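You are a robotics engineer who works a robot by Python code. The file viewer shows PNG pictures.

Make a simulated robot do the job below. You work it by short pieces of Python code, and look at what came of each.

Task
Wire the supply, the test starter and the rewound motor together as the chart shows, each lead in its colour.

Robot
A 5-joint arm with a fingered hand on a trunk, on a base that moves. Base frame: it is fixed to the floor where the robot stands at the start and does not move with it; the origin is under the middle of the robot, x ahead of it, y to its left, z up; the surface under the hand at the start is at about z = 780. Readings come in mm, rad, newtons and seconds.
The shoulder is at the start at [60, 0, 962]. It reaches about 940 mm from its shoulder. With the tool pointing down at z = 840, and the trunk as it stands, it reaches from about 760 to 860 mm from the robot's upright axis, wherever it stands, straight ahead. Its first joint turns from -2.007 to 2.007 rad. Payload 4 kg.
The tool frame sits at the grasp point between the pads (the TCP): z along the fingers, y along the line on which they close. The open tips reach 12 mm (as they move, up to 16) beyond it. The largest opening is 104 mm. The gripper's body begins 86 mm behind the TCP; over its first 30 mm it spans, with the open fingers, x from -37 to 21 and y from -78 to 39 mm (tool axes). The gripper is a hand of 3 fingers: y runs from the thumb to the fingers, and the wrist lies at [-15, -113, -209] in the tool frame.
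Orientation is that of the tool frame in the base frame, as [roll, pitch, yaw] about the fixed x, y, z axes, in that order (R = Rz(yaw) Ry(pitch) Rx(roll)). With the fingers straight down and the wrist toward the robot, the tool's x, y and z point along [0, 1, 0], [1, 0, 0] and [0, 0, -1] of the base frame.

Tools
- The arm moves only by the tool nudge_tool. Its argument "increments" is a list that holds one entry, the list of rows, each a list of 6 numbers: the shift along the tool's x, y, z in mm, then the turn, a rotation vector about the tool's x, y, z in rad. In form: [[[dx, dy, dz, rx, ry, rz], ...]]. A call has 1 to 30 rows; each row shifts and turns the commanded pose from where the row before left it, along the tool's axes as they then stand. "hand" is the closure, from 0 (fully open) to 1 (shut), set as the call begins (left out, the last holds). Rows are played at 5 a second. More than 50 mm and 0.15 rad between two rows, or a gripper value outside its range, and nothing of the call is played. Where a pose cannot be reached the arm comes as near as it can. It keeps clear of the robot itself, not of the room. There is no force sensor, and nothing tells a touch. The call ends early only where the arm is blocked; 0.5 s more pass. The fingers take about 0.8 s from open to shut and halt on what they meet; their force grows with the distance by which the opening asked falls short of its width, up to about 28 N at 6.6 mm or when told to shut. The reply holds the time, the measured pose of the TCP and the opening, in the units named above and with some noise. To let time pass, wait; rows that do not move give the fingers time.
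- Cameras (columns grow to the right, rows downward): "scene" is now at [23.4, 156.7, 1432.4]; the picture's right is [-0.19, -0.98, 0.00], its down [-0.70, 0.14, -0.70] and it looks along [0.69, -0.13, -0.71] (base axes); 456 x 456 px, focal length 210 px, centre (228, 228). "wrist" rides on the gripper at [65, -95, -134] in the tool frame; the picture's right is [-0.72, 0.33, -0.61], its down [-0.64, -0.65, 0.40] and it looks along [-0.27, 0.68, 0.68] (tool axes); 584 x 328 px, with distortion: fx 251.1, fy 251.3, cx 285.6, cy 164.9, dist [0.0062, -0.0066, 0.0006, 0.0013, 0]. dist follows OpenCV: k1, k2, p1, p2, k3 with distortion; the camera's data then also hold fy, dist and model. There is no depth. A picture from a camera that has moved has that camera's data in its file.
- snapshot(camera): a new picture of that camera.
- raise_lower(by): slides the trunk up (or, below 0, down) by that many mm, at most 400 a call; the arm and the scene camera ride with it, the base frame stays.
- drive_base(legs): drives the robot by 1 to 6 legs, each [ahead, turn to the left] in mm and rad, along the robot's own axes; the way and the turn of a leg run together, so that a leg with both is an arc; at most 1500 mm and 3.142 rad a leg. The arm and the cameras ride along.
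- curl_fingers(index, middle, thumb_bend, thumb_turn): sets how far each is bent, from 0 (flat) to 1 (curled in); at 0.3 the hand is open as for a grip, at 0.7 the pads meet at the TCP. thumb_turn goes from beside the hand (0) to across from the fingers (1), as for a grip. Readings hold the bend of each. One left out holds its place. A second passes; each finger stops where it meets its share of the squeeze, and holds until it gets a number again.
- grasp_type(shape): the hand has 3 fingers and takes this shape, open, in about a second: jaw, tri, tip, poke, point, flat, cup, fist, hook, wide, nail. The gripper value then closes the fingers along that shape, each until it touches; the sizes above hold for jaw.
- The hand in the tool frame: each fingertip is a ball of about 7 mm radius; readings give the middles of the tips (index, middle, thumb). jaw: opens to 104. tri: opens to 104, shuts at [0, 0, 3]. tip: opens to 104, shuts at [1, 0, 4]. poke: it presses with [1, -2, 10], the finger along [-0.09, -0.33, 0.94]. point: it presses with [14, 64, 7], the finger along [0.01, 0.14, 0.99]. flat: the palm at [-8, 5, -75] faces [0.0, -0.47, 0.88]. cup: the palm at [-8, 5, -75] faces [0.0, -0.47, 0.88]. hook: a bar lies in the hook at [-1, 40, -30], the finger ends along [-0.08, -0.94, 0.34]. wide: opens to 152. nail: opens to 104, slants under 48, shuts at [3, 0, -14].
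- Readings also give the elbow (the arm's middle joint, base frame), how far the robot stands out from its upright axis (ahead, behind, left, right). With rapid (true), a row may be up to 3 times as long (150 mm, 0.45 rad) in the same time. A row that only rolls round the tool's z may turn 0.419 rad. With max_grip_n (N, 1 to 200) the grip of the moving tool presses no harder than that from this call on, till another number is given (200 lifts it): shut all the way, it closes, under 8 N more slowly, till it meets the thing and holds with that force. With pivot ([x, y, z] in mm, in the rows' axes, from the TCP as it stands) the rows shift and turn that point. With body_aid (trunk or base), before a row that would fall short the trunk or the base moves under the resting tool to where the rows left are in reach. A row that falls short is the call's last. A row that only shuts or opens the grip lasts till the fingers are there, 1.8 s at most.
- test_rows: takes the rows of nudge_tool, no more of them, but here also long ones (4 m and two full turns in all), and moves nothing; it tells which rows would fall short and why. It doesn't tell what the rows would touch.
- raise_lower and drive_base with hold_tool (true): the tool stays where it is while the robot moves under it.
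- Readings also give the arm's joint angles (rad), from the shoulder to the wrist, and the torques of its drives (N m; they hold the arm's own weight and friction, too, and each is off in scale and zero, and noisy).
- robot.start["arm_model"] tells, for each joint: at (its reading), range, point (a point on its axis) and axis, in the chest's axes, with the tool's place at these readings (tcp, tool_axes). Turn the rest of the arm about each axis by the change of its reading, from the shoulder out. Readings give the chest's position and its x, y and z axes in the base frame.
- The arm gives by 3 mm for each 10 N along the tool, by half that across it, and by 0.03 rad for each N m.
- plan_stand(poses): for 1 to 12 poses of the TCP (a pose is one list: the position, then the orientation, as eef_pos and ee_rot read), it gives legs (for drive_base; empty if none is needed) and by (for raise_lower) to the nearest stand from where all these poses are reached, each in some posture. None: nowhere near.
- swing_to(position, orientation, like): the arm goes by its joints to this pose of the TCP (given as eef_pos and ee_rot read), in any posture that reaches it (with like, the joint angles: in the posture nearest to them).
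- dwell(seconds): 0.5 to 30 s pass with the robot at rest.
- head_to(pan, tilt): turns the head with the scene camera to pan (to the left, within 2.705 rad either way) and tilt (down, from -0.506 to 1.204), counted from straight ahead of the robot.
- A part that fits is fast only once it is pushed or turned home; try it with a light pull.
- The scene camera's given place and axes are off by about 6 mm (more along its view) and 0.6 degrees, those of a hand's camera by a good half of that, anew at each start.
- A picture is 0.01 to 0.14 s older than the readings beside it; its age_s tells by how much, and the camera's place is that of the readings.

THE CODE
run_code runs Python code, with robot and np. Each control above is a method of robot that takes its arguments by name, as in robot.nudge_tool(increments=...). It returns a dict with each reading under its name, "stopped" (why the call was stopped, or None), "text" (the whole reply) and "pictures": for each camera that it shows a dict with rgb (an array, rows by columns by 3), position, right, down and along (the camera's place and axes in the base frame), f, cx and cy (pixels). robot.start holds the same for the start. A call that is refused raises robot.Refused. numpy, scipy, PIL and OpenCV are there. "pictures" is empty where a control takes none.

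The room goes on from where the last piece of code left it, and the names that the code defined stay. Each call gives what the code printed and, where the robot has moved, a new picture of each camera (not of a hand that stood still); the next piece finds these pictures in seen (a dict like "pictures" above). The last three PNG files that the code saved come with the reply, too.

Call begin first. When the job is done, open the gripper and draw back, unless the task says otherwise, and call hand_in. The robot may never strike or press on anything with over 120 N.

Request:
begin()

```text
The code runs in /workdir/runs/start0.
time_s: 0.0
eef_pos: [564.7, 14.7, 1021.1]
ee_rot: [-3.14, 0.002, 1.57]
width: 103.4
shape: jaw
bend: [0.3, 0.3, 0.3, 0.97]
fingertips: [[6.9, 57.7, 3.4], [-10.6, 58.4, 4.6], [0.4, -59.3, 2.0]]
joint angles: [0.002, 0.014, 0.0, 1.871, 0.0, 0.611, -0.002]
joint torques: [-0.91, -9.0, 0.41, -7.32, 0.0, -0.62, 0.0]
elbow: [103.6, -2.2, 1297.3]
trunk travel left (down, up): [-475.0, 515.0]
robot x, y, heading: [-1.5, 1.4, -0.002]
stands out: [640.0, 286.0, 326.0, 326.0]
chest position: [-0.2, 0.3, 964.5]
chest axes: [[1.0, 0.0, 0.0], [0.0, 1.0, -0.0001], [0.0, 0.0001, 1.0]]
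head pan, tilt: [-0.192, 0.794]
at 0 s; pictures: scene, wrist
```

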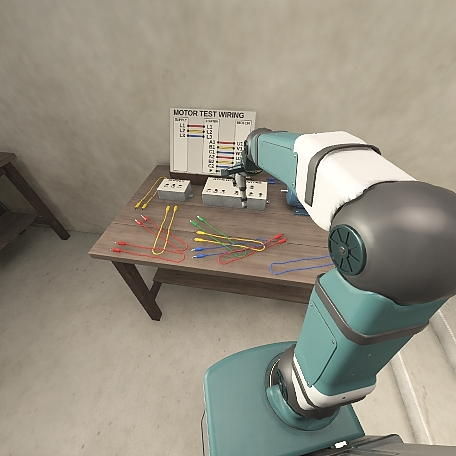

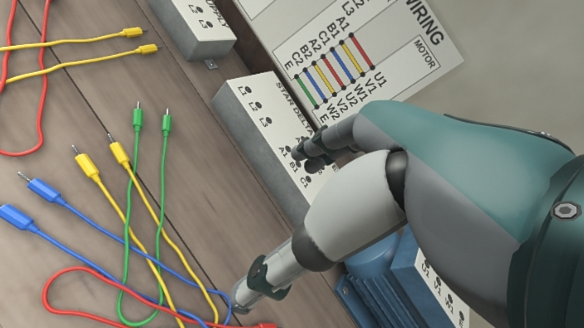

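```python
import numpy as np, cv2, json
from PIL import Image
s=robot.start
print(s.keys())
print(s['arm_model'])
print(s['text'])
for k,p in s['pictures'].items():
    print(k,{a:b for a,b in p.items() if a!='rgb'})
def save(img,name,scale=1,crop=None):
    if crop is not None:
        x0,y0,x1,y1=crop
        img=img[y0:y1,x0:x1]
    if scale!=1:
        img=cv2.resize(img,None,fx=scale,fy=scale,interpolation=cv2.INTER_CUBIC)
    Image.fromarray(np.ascontiguousarray(img).astype(np.uint8)).save(name)
save(s['pictures']['scene']['rgb'],'a.png',5,(90,90,340,300))
save(s['pictures']['wrist']['rgb'],'b.png',2.5)
```

```text
dict_keys(['stopped', 'text', 'time_s', 'eef_pos', 'ee_rot', 'width', 'shape', 'bend', 'fingertips', 'joint angles', 'joint torques', 'elbow', 'trunk travel left (down, up)', 'robot x, y, heading', 'stands out', 'chest position', 'chest axes', 'head pan, tilt', 'pictures', 'arm_model'])
{'at': [0.00175, 0.01326, 0.0, 1.87169, 0.0, 0.61087, -0.0014], 'range': [[-1.95477, 1.95477], [-0.31416, 2.70526], [0.0, 0.0], [0.03491, 2.56563], [0.0, 0.0], [-2.00713, 2.00713], [-3.00197, 3.00197]], 'point': [[60.0, -0.1, -102.9], [60.0, -0.1, -2.9], [61.3, -0.1, 98.9], [101.8, -0.2, 335.9], [221.3, -0.4, 336.4], [450.7, -0.8, 261.9], [492.8, -0.9, 206.0]], 'axis': [[0.0, 0.0001, -1.0], [0.0018, 1.0, 0.0001], [0.0, 0.0, 0.0], [0.0018, 1.0, 0.0001], [0.0, 0.0, 0.0], [0.0018, 1.0, 0.0001], [0.6018, -0.001, -0.7987]], 'slides': [False, False, False, False, False, False, False], 'tcp': [564.1, 14.1, 52.6], 'tool_axes': [[0.0007, 1.0, -0.0008], [1.0, -0.0007, 0.0], [0.0, -0.0008, -1.0]]}
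time_s: 0.0
eef_pos: [564.7, 14.7, 1021.1]
ee_rot: [-3.14, 0.002, 1.57]
width: 103.4
shape: jaw
bend: [0.3, 0.3, 0.3, 0.97]
fingertips: [[6.9, 57.7, 3.4], [-10.6, 58.4, 4.6], [0.4, -59.3, 2.0]]
joint angles: [0.002, 0.014, 0.0, 1.871, 0.0, 0.611, -0.002]
joint torques: [-0.91, -9.0, 0.41, -7.32, 0.0, -0.62, 0.0]
elbow: [103.6, -2.2, 1297.3]
trunk travel left (down, up): [-475.0, 515.0]
robot x, y, heading: [-1.5, 1.4, -0.002]
stands out: [640.0, 286.0, 326.0, 326.0]
chest position: [-0.2, 0.3, 964.5]
chest axes: [[1.0, 0.0, 0.0], [0.0, 1.0, -0.0001], [0.0, 0.0001, 1.0]]
head pan, tilt: [-0.192, 0.794]
scene {'position': array([  23.4,  156.7, 1432.4]), 'right': array([-1.905e-01, -9.817e-01,  1.000e-04]), 'down': array([-0.7007,  0.1359, -0.7004]), 'along': array([ 0.6876, -0.1335, -0.7138]), 'f': 209.9, 'cx': 228.0, 'cy': 228.0, 'age_s': 0.131}
wrist {'position': array([ 468.5,   79.5, 1153.6]), 'right': array([ 0.3262, -0.7182,  0.6146]), 'down': array([-0.6526, -0.6415, -0.4033]), 'along': array([ 0.6838, -0.2696, -0.678 ]), 'f': 251.1, 'cx': 285.6, 'cy': 164.9, 'fy': 251.3, 'dist': array([ 0.0062, -0.0066,  0.0006,  0.0013,  0.    ]), 'model': 'radial', 'age_s': 0.115}
at 0 s; pictures: a.png, b.png
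```

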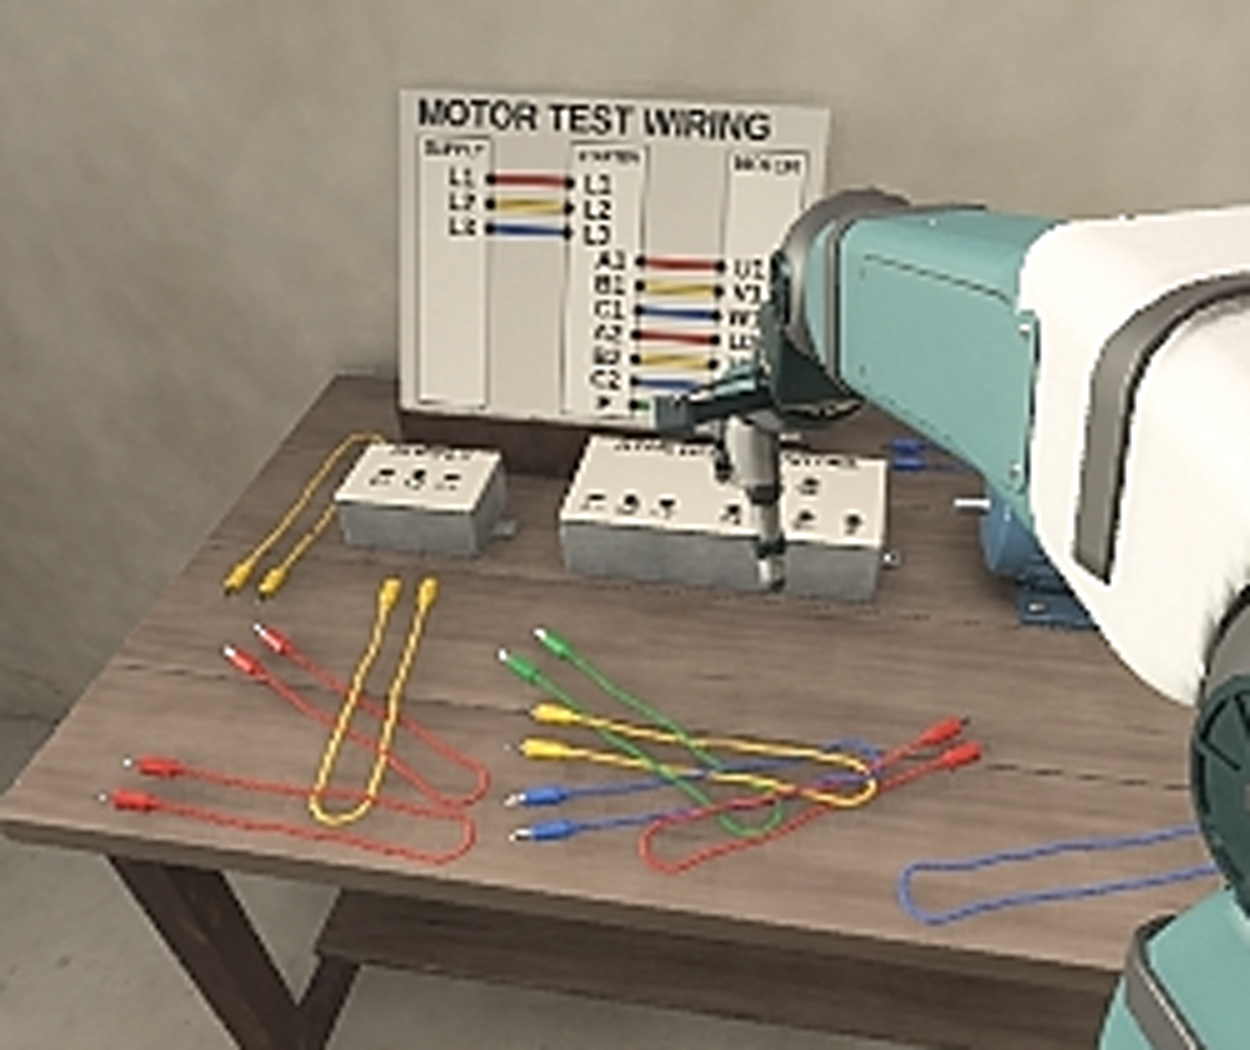

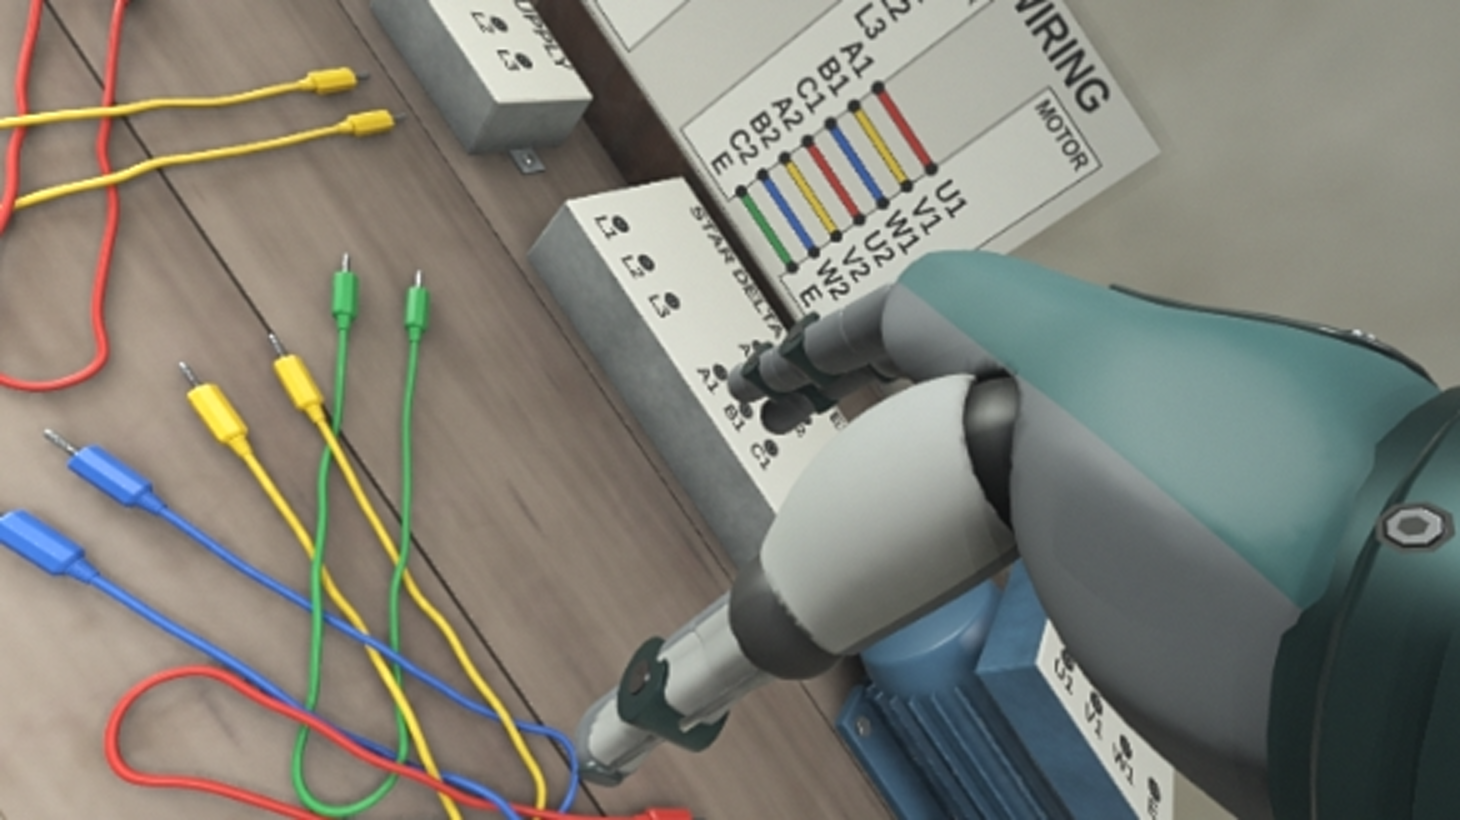

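```python
import time, os
print(os.getcwd())
ims=[]
for pan,tilt in [(1.3,0.8),(0.3,0.8),(-0.7,0.8),(-1.6,0.8),(2.6,0.8),(-2.6,0.8)]:
    r=robot.head_to(pan=pan,tilt=tilt)
    p=r['pictures'].get('scene') or robot.snapshot(camera='scene')['pictures']['scene']
    ims.append(p['rgb'])
    print(p['position'])
save(np.vstack([np.hstack(ims[:3]),np.hstack(ims[3:])]),'a.png')
r=robot.head_to(pan=-0.192,tilt=0.794)
print(r['text'])
```

```text
/workdir/runs/start0
[ -37.3  254.7 1432.1]
[  21.1  197.9 1432.2]
[   5.   118.4 1432.2]
[ -62.4   88.1 1432.2]
[-132.7  216.6 1432. ]
[-132.6  129.2 1432.1]
time_s: 17.8
eef_pos: [563.9, 14.9, 1022.5]
ee_rot: [-3.14, 0.002, 1.57]
width: 103.4
shape: jaw
bend: [0.3, 0.3, 0.3, 0.97]
fingertips: [[6.9, 57.7, 3.4], [-10.6, 58.4, 4.6], [0.4, -59.3, 2.0]]
joint angles: [0.002, 0.012, 0.0, 1.868, 0.0, 0.616, -0.002]
joint torques: [-1.01, -8.97, 0.94, -7.87, -0.01, -0.61, 0.0]
elbow: [102.3, 2.2, 1301.7]
trunk travel left (down, up): [-475.0, 515.0]
robot x, y, heading: [-1.5, 1.4, -0.002]
stands out: [640.0, 286.0, 326.0, 326.0]
chest position: [-0.2, 0.3, 964.5]
chest axes: [[1.0, 0.0, 0.0], [0.0, 1.0, -0.0001], [0.0, 0.0001, 1.0]]
head pan, tilt: [-0.192, 0.796]
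at 18 s; pictures: scene, wrist, a.png
```

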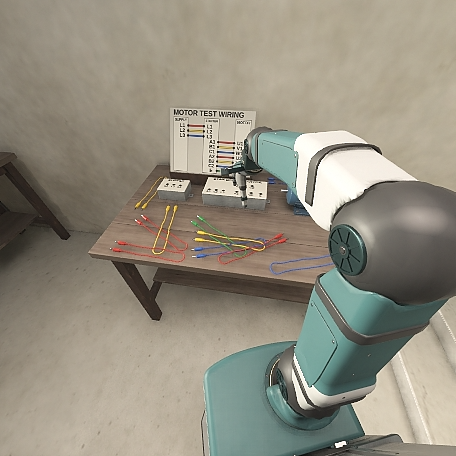

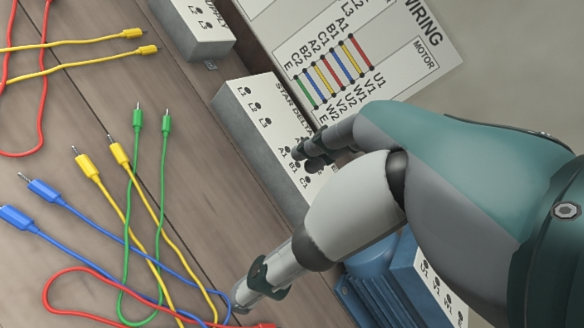

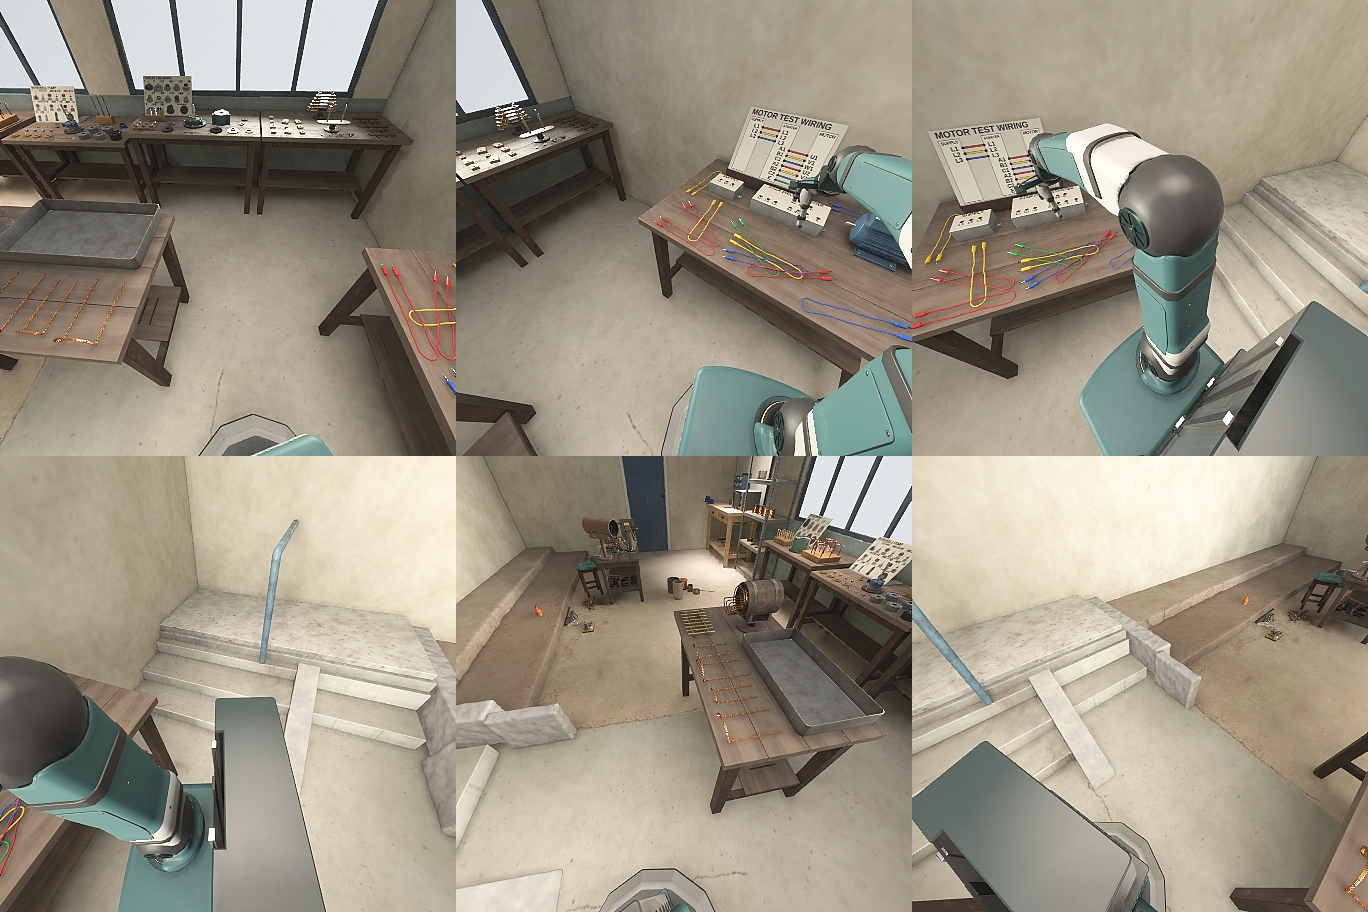

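```python
from scipy.spatial.transform import Rotation as Rot
from scipy.optimize import least_squares
np.set_printoptions(precision=3,suppress=True,linewidth=160)
AM=robot.start['arm_model']
JI=[0,1,3,5,6]
Q0=np.array(AM['at'])[JI]; RNG=np.array(AM['range'])[JI]
PT=np.array(AM['point'])[JI]; AX=np.array(AM['axis'])[JI]; AX/=np.linalg.norm(AX,axis=1)[:,None]
def T_(R,p):
    T=np.eye(4);T[:3,:3]=R;T[:3,3]=p;return T
def orth(R):
    u,_,v=np.linalg.svd(R);return u@v
T0=T_(orth(np.array(AM['tool_axes']).T),AM['tcp'])
def rv(v): return Rot.from_rotvec(v).as_matrix()
def unit(v): v=np.array(v,float); return v/np.linalg.norm(v)
def fk_chain(q):
    T=np.eye(4);out=[]
    for i in range(5):
        R=rv(AX[i]*(q[i]-Q0[i]))
        T=T@T_(R,PT[i]-R@PT[i]); out.append(T)
    return out
def fk(q): return fk_chain(q)[-1]@T0
def pose(r): return T_(Rot.from_euler('xyz',r['ee_rot']).as_matrix(),r['eef_pos'])
def chest(r): return T_(orth(np.array(r['chest axes']).T),r['chest position'])
def qof(r): return np.array(r['joint angles'])[JI]
print(chest(r)@fk(qof(r)));print(pose(r))
def ray(p,uv):
    uv=np.atleast_2d(np.array(uv,float))
    K=np.array([[p['f'],0,p['cx']],[0,p.get('fy',p['f']),p['cy']],[0,0,1]])
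    n=cv2.undistortPoints(uv.reshape(-1,1,2),K,np.array(p.get('dist',np.zeros(5)),float)).reshape(-1,2)
    d=n[:,:1]*p['right']+n[:,1:]*p['down']+p['along']
    return d/np.linalg.norm(d,axis=1)[:,None]
def onz(p,uv,z):
    d=ray(p,uv);o=np.array(p['position'])
    return o+d*((z-o[2])/d[:,2])[:,None]
def proj(p,X):
    X=np.atleast_2d(np.array(X,float))-p['position']
    z=X@p['along'];x=X@p['right']/z;y=X@p['down']/z
    k=np.array(p.get('dist',np.zeros(5)));r2=x*x+y*y
    rad=1+k[0]*r2+k[1]*r2*r2
    xd=x*rad+2*k[2]*x*y+k[3]*(r2+2*x*x);yd=y*rad+k[2]*(r2+2*y*y)+2*k[3]*x*y
    return np.stack([p['f']*xd+p['cx'],p.get('fy',p['f'])*yd+p['cy']],1)
def ortho(p,z,xr,yr,s=2.0):
    # top view: up=+x, left=+y
    xs=np.arange(xr[1],xr[0],-1/s);ys=np.arange(yr[1],yr[0],-1/s)
    X,Y=np.meshgrid(xs,ys,indexing='ij')
    P=np.stack([X.ravel(),Y.ravel(),np.full(X.size,z)],1)
    uv=proj(p,P).astype(np.float32)
    dd=(P-p['position']);zz=dd@p['along']
    uv[(zz<=0)|(np.linalg.norm(dd,axis=1)>2.2*zz)]=-100
    return cv2.remap(p['rgb'],uv[:,0].reshape(X.shape),uv[:,1].reshape(X.shape),cv2.INTER_CUBIC)
def grid(img,xr,yr,s,step=50):
    img=img.copy()
    for x in range(int(np.ceil(xr[0]/step))*step,int(xr[1])+1,step):
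        v=int(round((xr[1]-x)*s));cv2.line(img,(0,v),(8,v),(0,255,255),1);cv2.putText(img,str(x),(10,v+4),0,0.4,(0,255,255),1)
        for y in range(int(np.ceil(yr[0]/step))*step,int(yr[1])+1,step):
            u=int(round((yr[1]-y)*s));cv2.drawMarker(img,(u,v),(0,255,255),cv2.MARKER_CROSS,5,1)
    for y in range(int(np.ceil(yr[0]/step))*step,int(yr[1])+1,step):
        u=int(round((yr[1]-y)*s));cv2.putText(img,str(y),(u-12,12),0,0.4,(0,255,255),1)
    return img
xr=(300,1200);yr=(-700,700)
save(grid(ortho(seen['scene'],780,xr,yr,1.0),xr,yr,1.0,100),'a.png')
print(robot.test_rows(increments=[[[0,0,-10,0,0,0],[100,0,0,0,0,0]]])['text'])
print([a for a in dir(robot) if not a.startswith('_')])
```

```text
[[   0.       1.      -0.     563.794]
 [   1.      -0.      -0.001   14.258]
 [  -0.001   -0.      -1.    1018.853]
 [   0.       0.       0.       1.   ]]
[[   0.001    1.      -0.002  563.9  ]
 [   1.      -0.001   -0.002   14.9  ]
 [  -0.002   -0.002   -1.    1022.5  ]
 [   0.       0.       0.       1.   ]]
would fall short: row 2 (row 2: the arm can't take that pose from this posture; short by 81.0 mm and 0.017 rad; no clear posture reaches the last pose from here; it does with the tool turned by [0.192, -0.192, 0.0] rad about the base axes; with body_aid the robot looks for a place from which the rows are in reach)
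fingertips at the last pose, as now bent (base frame): [[622.0, 120.0, 1026.0], [623.0, 103.0, 1025.0], [505.0, 114.0, 1027.0]]
['Refused', 'start']
at 18 s; pictures: scene, wrist, a.png
```

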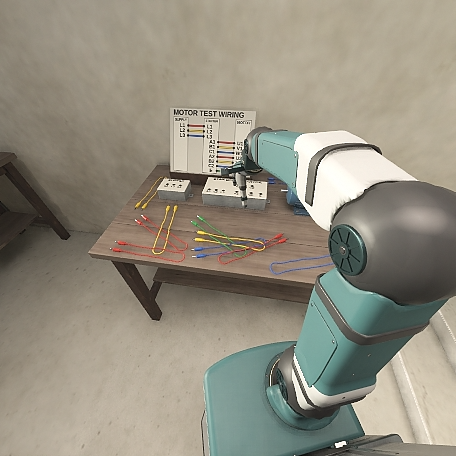

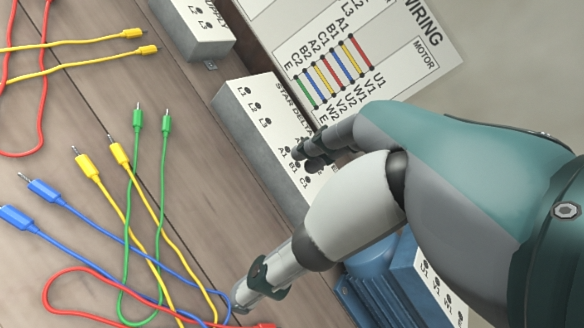

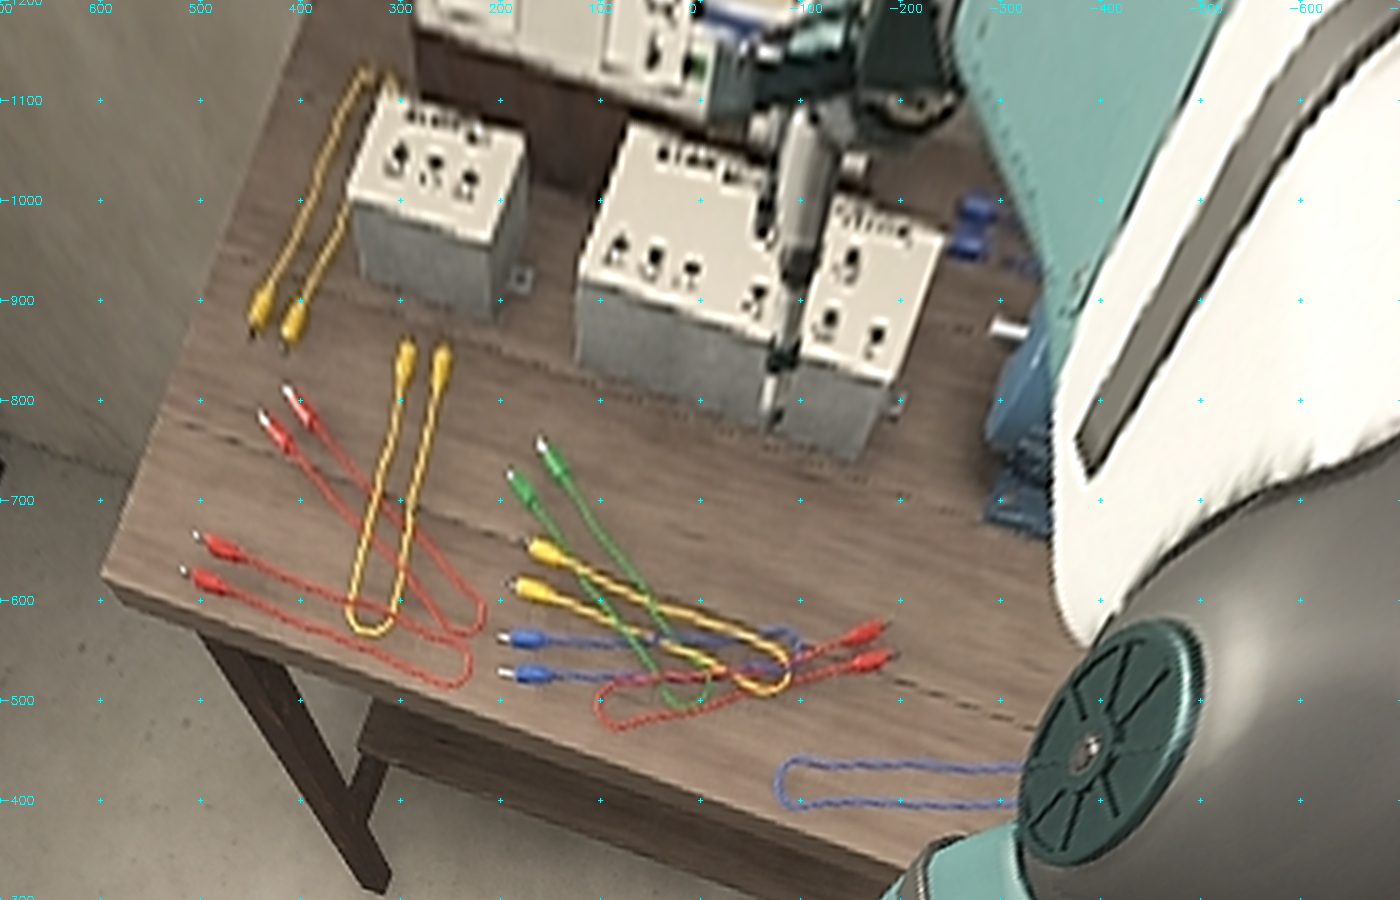

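```python
LOG=[]
cur=r
def upd(r):
    global cur
    cur=r
    if r.get('stopped'): print('STOPPED:',r['stopped'])
    return r
def rows_from(Ts):
    rows=[]
    for A,B in zip(Ts[:-1],Ts[1:]):
        D=np.linalg.inv(A)@B
        rows.append([float(v) for v in np.r_[D[:3,3],Rot.from_matrix(D[:3,:3]).as_rotvec()]])
    return rows
def jpath(q0,q1,dp=40,da=0.12):
    n=1
    while True:
        Ts=[fk(q0+(q1-q0)*t) for t in np.linspace(0,1,n+1)]
        rows=np.array(rows_from(Ts))
        if np.linalg.norm(rows[:,:3],axis=1).max()<=dp and np.linalg.norm(rows[:,3:],axis=1).max()<=da: return rows.tolist()
        n+=1
def play(rows,**kw):
    for i in range(0,len(rows),30):
        r=upd(robot.nudge_tool(increments=[rows[i:i+30]],**kw))
        if r['stopped']: break
    return r
def movej(q1,**kw):
    return play(jpath(qof(cur),np.array(q1,float)),**kw)
r=upd(robot.raise_lower(by=100))
print(r['text'])
q=qof(cur).copy();q[0]=1.6
r=movej(q);print(r['text'])
r=upd(robot.head_to(pan=-0.4,tilt=0.85))
p=robot.snapshot(camera='scene')['pictures']['scene']
save(p['rgb'],'a.png',3.5,(30,80,456,340))
xr=(100,1200);yr=(-900,700)
save(grid(ortho(p,780,xr,yr,1.0),xr,yr,1.0,100),'b.png')
```

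```text
time_s: 19.6
eef_pos: [563.2, 16.2, 1121.1]
ee_rot: [-3.14, 0.0, 1.57]
width: 103.4
shape: jaw
bend: [0.3, 0.3, 0.3, 0.97]
fingertips: [[6.9, 57.7, 3.4], [-10.6, 58.4, 4.6], [0.4, -59.3, 2.0]]
joint angles: [0.002, 0.012, 0.0, 1.868, 0.0, 0.616, 0.0]
joint torques: [-1.01, -9.22, 0.59, -7.55, 0.0, -0.56, 0.02]
elbow: [100.9, 0.8, 1401.2]
trunk travel left (down, up): [-575.0, 415.0]
robot x, y, heading: [-1.5, 1.4, -0.002]
stands out: [640.0, 286.0, 326.0, 326.0]
chest position: [0.0, -0.3, 1065.0]
chest axes: [[1.0, 0.0, 0.0], [0.0, 1.0, -0.0001], [0.0, 0.0001, 1.0]]
head pan, tilt: [-0.192, 0.796]
time_s: 25.1
eef_pos: [60.7, -507.2, 1118.9]
ee_rot: [3.137, -0.002, -0.029]
width: 103.4
shape: jaw
bend: [0.3, 0.3, 0.3, 0.97]
fingertips: [[6.9, 57.7, 3.4], [-10.6, 58.4, 4.6], [0.4, -59.3, 2.0]]
joint angles: [1.599, 0.019, 0.0, 1.871, 0.0, 0.602, 0.002]
joint torques: [-0.76, -8.95, 0.27, -7.55, 0.0, -0.65, -0.01]
elbow: [61.1, -42.9, 1401.7]
joints allow a turn about the tool's z of: [0.0, 0.0]
trunk travel left (down, up): [-575.0, 415.0]
robot x, y, heading: [-1.5, 1.4, -0.002]
stands out: [286.0, 286.0, 326.0, 583.0]
chest position: [0.0, -0.4, 1065.0]
chest axes: [[1.0, 0.0, 0.0], [0.0, 1.0, 0.0], [0.0, 0.0, 1.0]]
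head pan, tilt: [-0.192, 0.796]
at 26 s; pictures: scene, wrist, a.png, b.png
```

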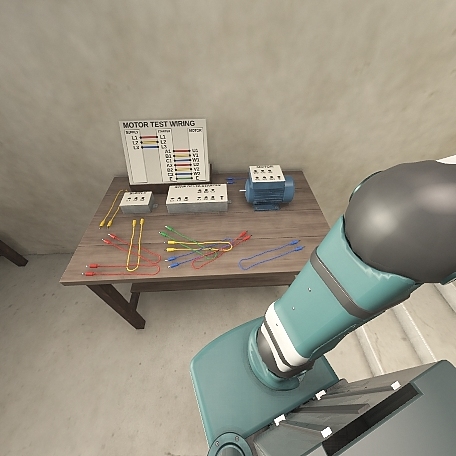

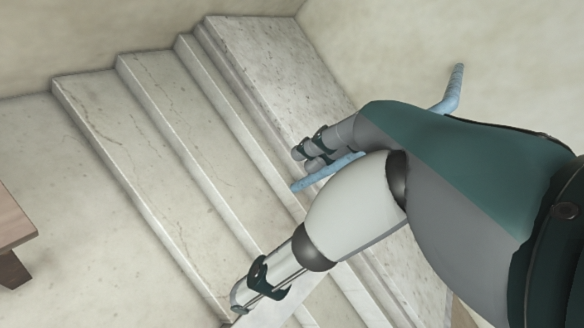

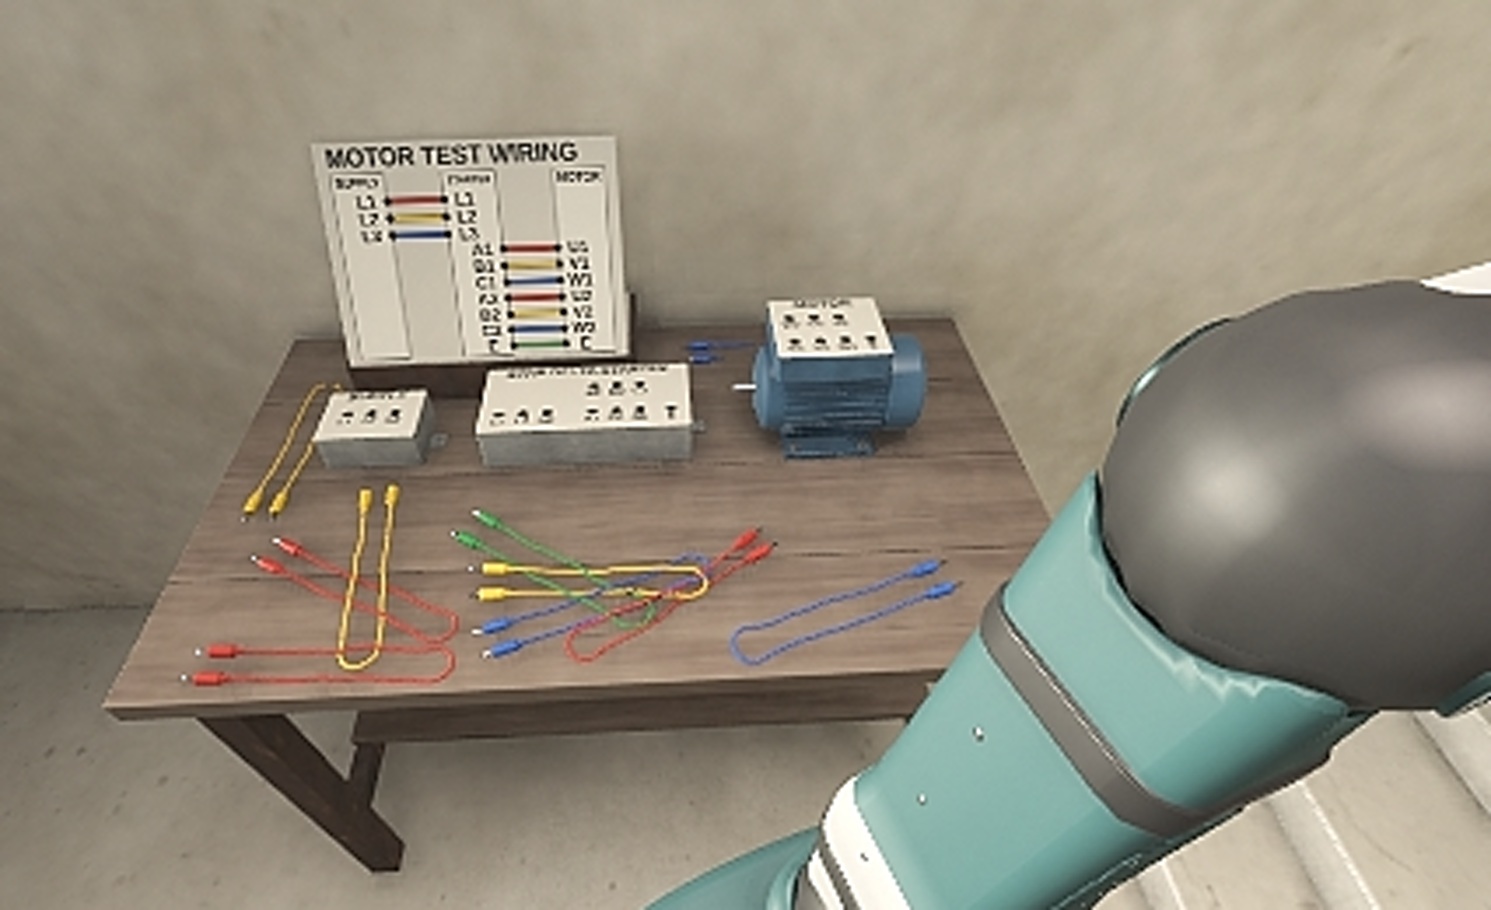

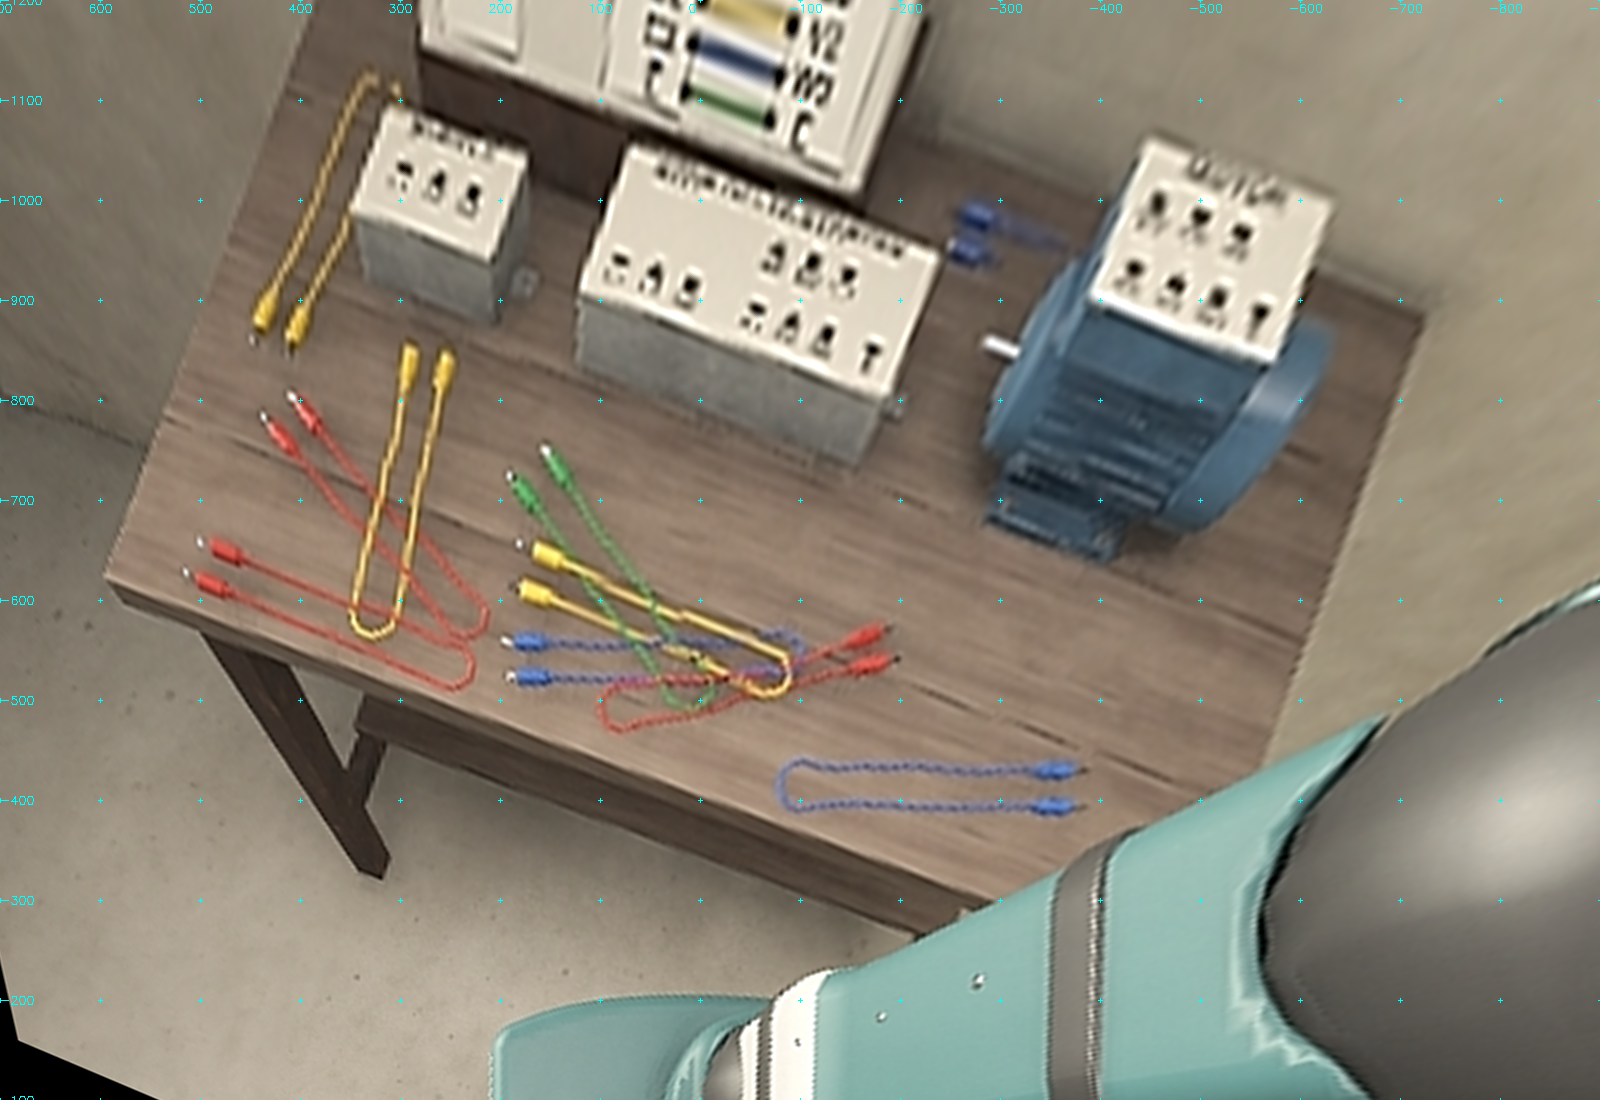

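```python
r=movej([-0.3,-0.1,1.45,0.5,1.57]);print(r['text'])
def look_at(X):
    x,y,h=cur['robot x, y, heading']
    c=np.array(cur['chest position'])
    hp=c+rv([0,0,h])@np.array([-58,172,468])
    d=np.array(X)-hp
    pan=(np.arctan2(d[1],d[0])-h+np.pi)%(2*np.pi)-np.pi
    tilt=np.arctan2(-d[2],np.hypot(d[0],d[1]))
    return upd(robot.head_to(pan=float(np.clip(pan,-2.7,2.7)),tilt=float(np.clip(tilt,-0.5,1.2))))
look_at(cur['eef_pos'])
print(pose(cur))
```

```text
time_s: 32.8
eef_pos: [594.5, 202.8, 1472.3]
ee_rot: [-2.482, -1.292, 0.285]
width: 103.4
shape: jaw
bend: [0.3, 0.3, 0.3, 0.97]
fingertips: [[6.9, 57.7, 3.4], [-10.6, 58.4, 4.6], [0.4, -59.3, 2.0]]
joint angles: [-0.3, -0.103, 0.0, 1.447, 0.0, 0.504, 1.574]
joint torques: [-1.26, -7.19, 0.67, -7.39, 0.03, -1.05, -0.09]
elbow: [61.9, -0.0, 1405.5]
joints allow a turn about the tool's z of: [0.175, 0.0]
trunk travel left (down, up): [-575.0, 415.0]
robot x, y, heading: [-1.5, 1.4, -0.002]
stands out: [655.0, 286.0, 326.0, 326.0]
chest position: [0.0, -0.3, 1065.0]
chest axes: [[1.0, 0.0, 0.0], [0.0, 1.0, -0.0001], [0.0, 0.0001, 1.0]]
head pan, tilt: [-0.4, 0.848]
[[   0.265    0.788    0.556  594.5  ]
 [   0.079   -0.592    0.802  203.2  ]
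 [   0.961   -0.169   -0.219 1471.9  ]
 [   0.       0.       0.       1.   ]]
at 34 s; pictures: scene, wrist
```

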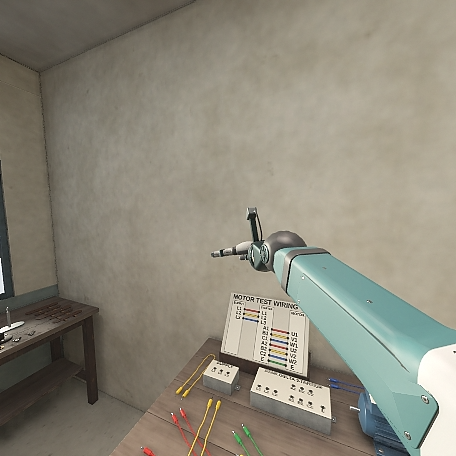

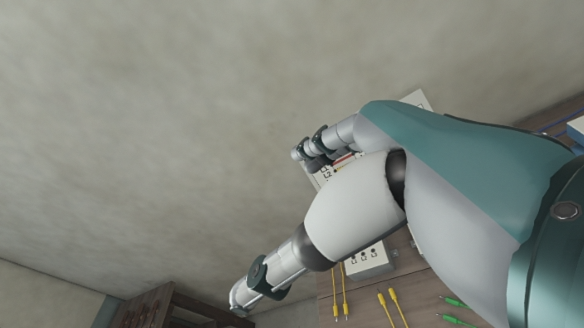

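```python
r=movej([-0.9,-0.25,1.25,1.75,0.0]);look_at(cur['eef_pos'])
print(cur['text'])
def snap(c='wrist'):
    r=upd(robot.snapshot(camera=c)); p=r['pictures'][c]; return p
def grip(h,n=1,**kw):
    return upd(robot.nudge_tool(increments=[[[0,0,0,0,0,0]]*n],hand=float(h),**kw))
S=[];W=[]
for sh in ['jaw','tri','tip','nail']:
    upd(robot.grasp_type(shape=sh))
    a=[];b=[]
    for h in [0.6,0.85,1.0]:
        r=grip(h,2)
        print(sh,h,r['width'],r['bend'],r['fingertips'])
        a.append(snap('scene')['rgb'][130:290,150:310]);b.append(snap('wrist')['rgb'][100:328,170:430])
    S.append(np.vstack(a));W.append(np.vstack(b))
save(np.hstack(S),'a.png',2.4);save(np.hstack(W),'b.png',1.6)
```

```text
time_s: 40.0
eef_pos: [227.6, 235.9, 1395.1]
ee_rot: [-2.883, 0.002, 2.475]
width: 103.7
shape: jaw
bend: [0.3, 0.3, 0.3, 0.97]
fingertips: [[6.9, 57.7, 3.4], [-10.6, 58.4, 4.6], [0.4, -59.3, 2.0]]
joint angles: [-0.901, -0.246, 0.0, 1.246, 0.0, 1.754, -0.003]
joint torques: [-0.93, -2.62, 0.66, -5.47, 0.03, -0.36, 0.0]
elbow: [30.0, -36.1, 1398.4]
trunk travel left (down, up): [-575.0, 415.0]
robot x, y, heading: [-1.5, 1.4, -0.002]
stands out: [294.0, 286.0, 326.0, 326.0]
chest position: [0.0, -0.3, 1065.0]
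chest axes: [[1.0, 0.0, 0.0], [0.0, 1.0, -0.0001], [0.0, 0.0001, 1.0]]
head pan, tilt: [0.222, 0.442]
jaw 0.6 41.7 [0.55, 0.54, 0.53, 1.0] [[5.5, 27.1, 4.1], [-11.0, 28.0, 4.0], [0.6, -27.8, 2.9]]
jaw 0.85 15.7 [0.65, 0.64, 0.64, 1.0] [[6.8, 13.9, 3.6], [-11.2, 14.2, 2.8], [0.8, -16.2, 3.1]]
jaw 1.0 0.0 [0.71, 0.72, 0.74, 1.0] [[5.8, 3.6, 3.9], [-11.3, 0.5, 2.0], [-0.8, -1.8, 0.9]]
tri 0.6 40.7 [0.54, 0.54, 0.55, 1.0] [[9.6, 27.8, 3.7], [-9.3, 28.4, 4.2], [-0.5, -27.9, 3.4]]
tri 0.85 15.0 [0.65, 0.65, 0.65, 1.0] [[8.8, 13.4, 4.2], [-8.7, 14.3, 3.8], [-0.6, -14.2, 2.3]]
tri 1.0 0.0 [0.71, 0.72, 0.73, 1.0] [[8.1, 2.9, 4.7], [-9.5, 1.9, 2.0], [-0.6, -1.2, 1.0]]
tip 0.6 37.9 [0.54, 0.93, 0.55, 1.0] [[-0.1, 26.6, 4.0], [-9.6, -4.0, -46.1], [0.3, -28.5, 2.9]]
tip 0.85 13.3 [0.66, 0.93, 0.65, 1.0] [[1.2, 12.3, 3.8], [-9.1, -4.5, -47.9], [0.1, -12.5, 3.2]]
tip 1.0 0.1 [0.71, 0.95, 0.7, 1.0] [[1.5, 2.3, 3.7], [-8.9, -4.7, -50.9], [-3.8, -4.2, 1.7]]
nail 0.6 40.8 [0.64, 0.93, 0.41, 1.0] [[1.3, 27.2, -13.2], [-9.8, -4.4, -47.0], [1.2, -29.2, -15.1]]
nail 0.85 15.6 [0.73, 0.93, 0.5, 1.0] [[2.7, 14.8, -14.4], [-9.8, -4.4, -47.0], [3.2, -14.4, -15.0]]
nail 1.0 0.0 [0.76, 0.93, 0.52, 1.0] [[5.2, 4.0, -13.1], [-8.8, -4.0, -47.8], [2.2, -5.6, -14.5]]
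at 62 s; pictures: scene, wrist, a.png, b.png
```

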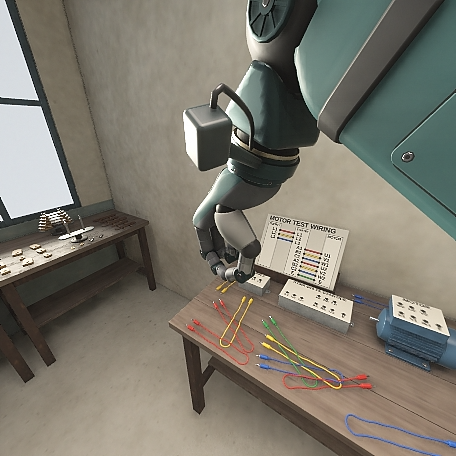

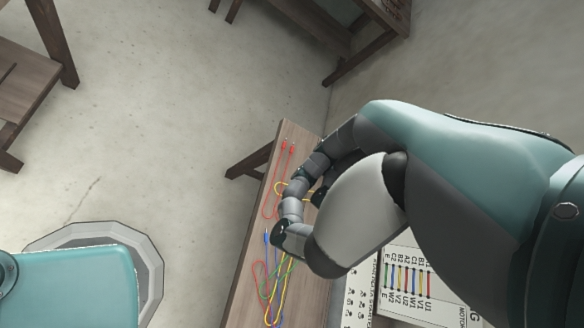

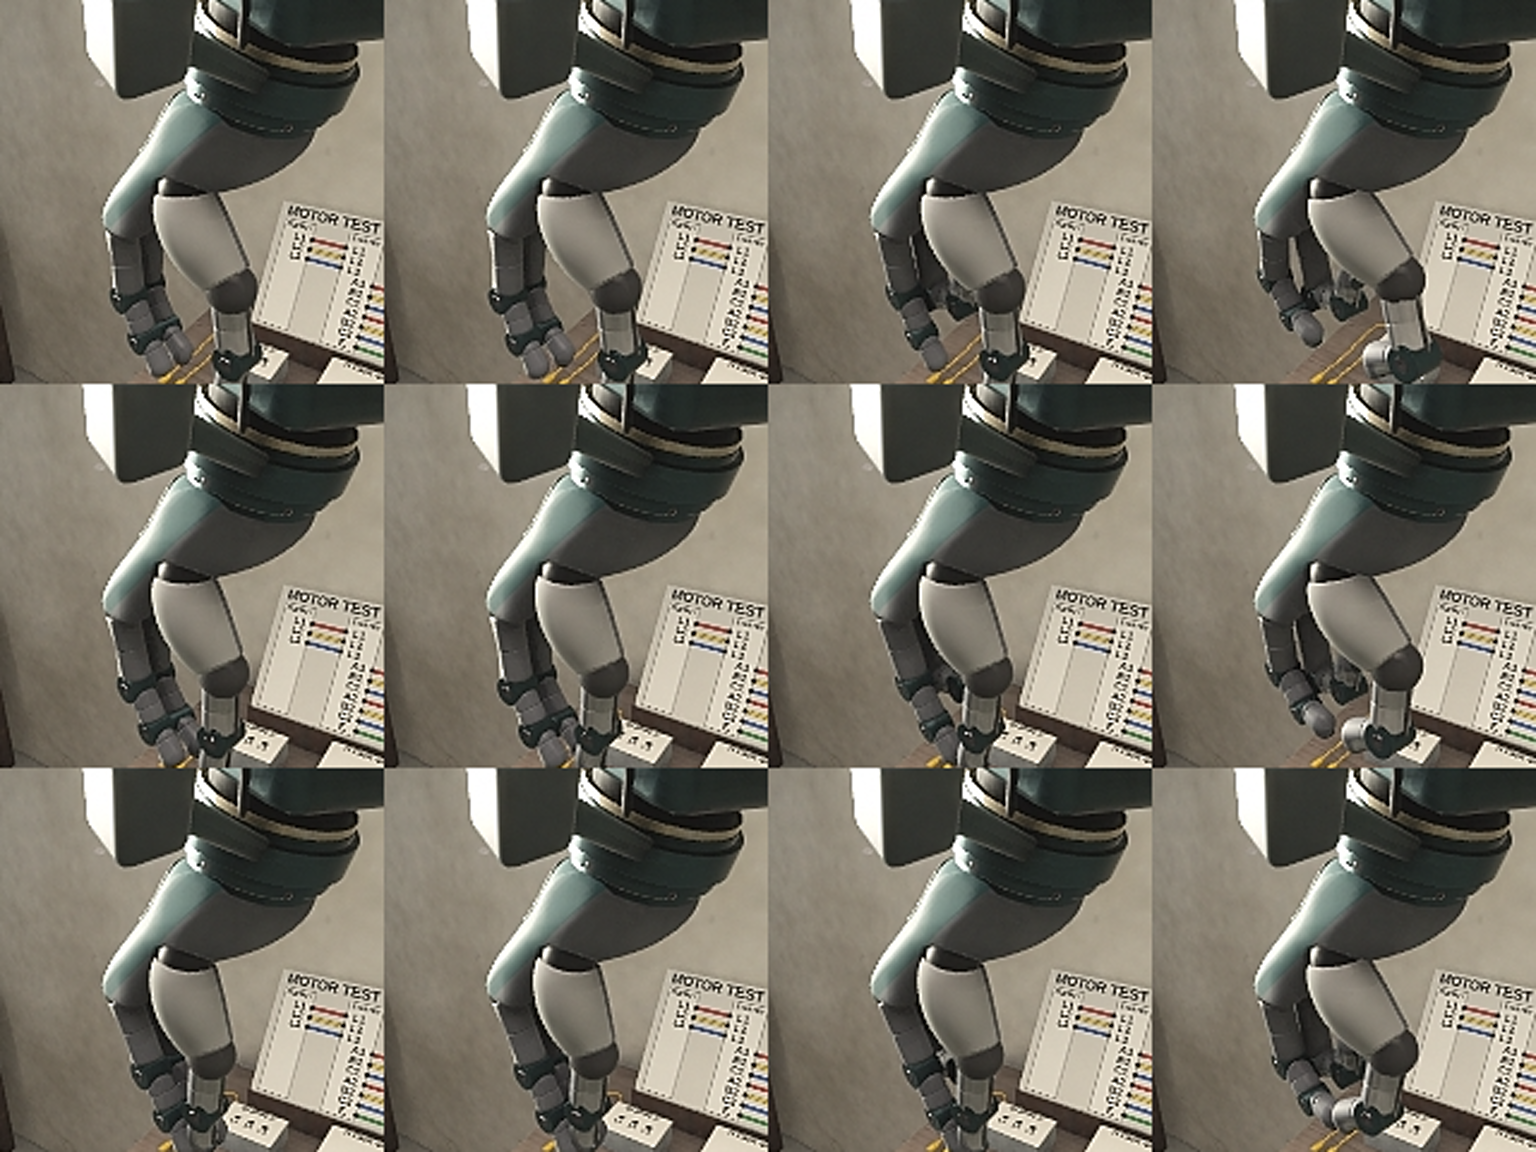

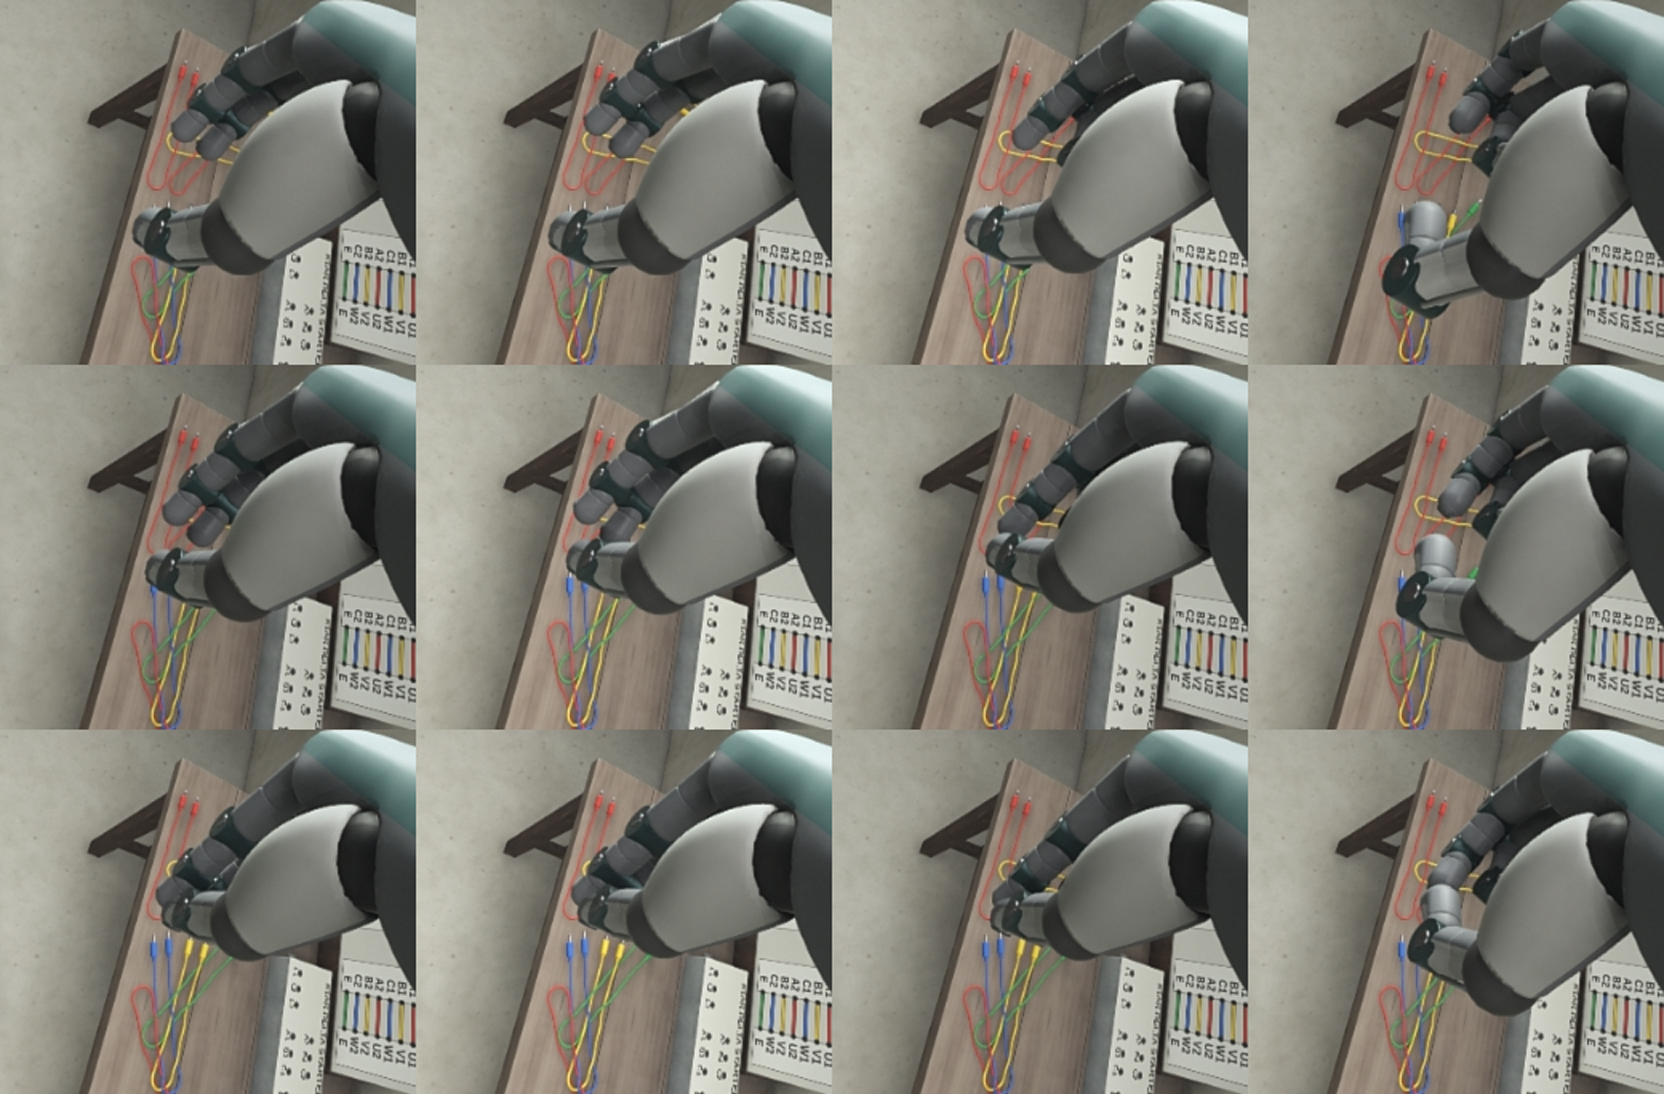

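```python
upd(robot.grasp_type(shape='fist'))
for i in range(5):
    r=upd(robot.snapshot(camera='wrist'));p=r['pictures']['wrist']
    T=pose(r);C=T_(np.array([p['right'],p['down'],p['along']]).T,p['position'])
    H=np.linalg.inv(T)@C
    print(r['time_s'],r['eef_pos'],r['ee_rot'],r['joint angles'],r['chest position'],p['position'],H[:3,3],Rot.from_matrix(H[:3,:3]).as_rotvec())
for i in range(3):
    r=upd(robot.dwell(seconds=0.5))
    print(r['time_s'],r['eef_pos'],r['ee_rot'],r['joint angles'],r['chest position'],(chest(r)@fk(qof(r)))[:3,3])
```

```text
Traceback (most recent call last):
  File "code7", line 5, in <module>
    T=pose(r);C=T_(np.array([p['right'],p['down'],p['along']]).T,p['position'])
  File "code3", line 23, in pose
    def pose(r): return T_(Rot.from_euler('xyz',r['ee_rot']).as_matrix(),r['eef_pos'])
                                                ~^^^^^^^^^^
KeyError: 'ee_rot'
at 64 s; pictures: scene, wrist
```

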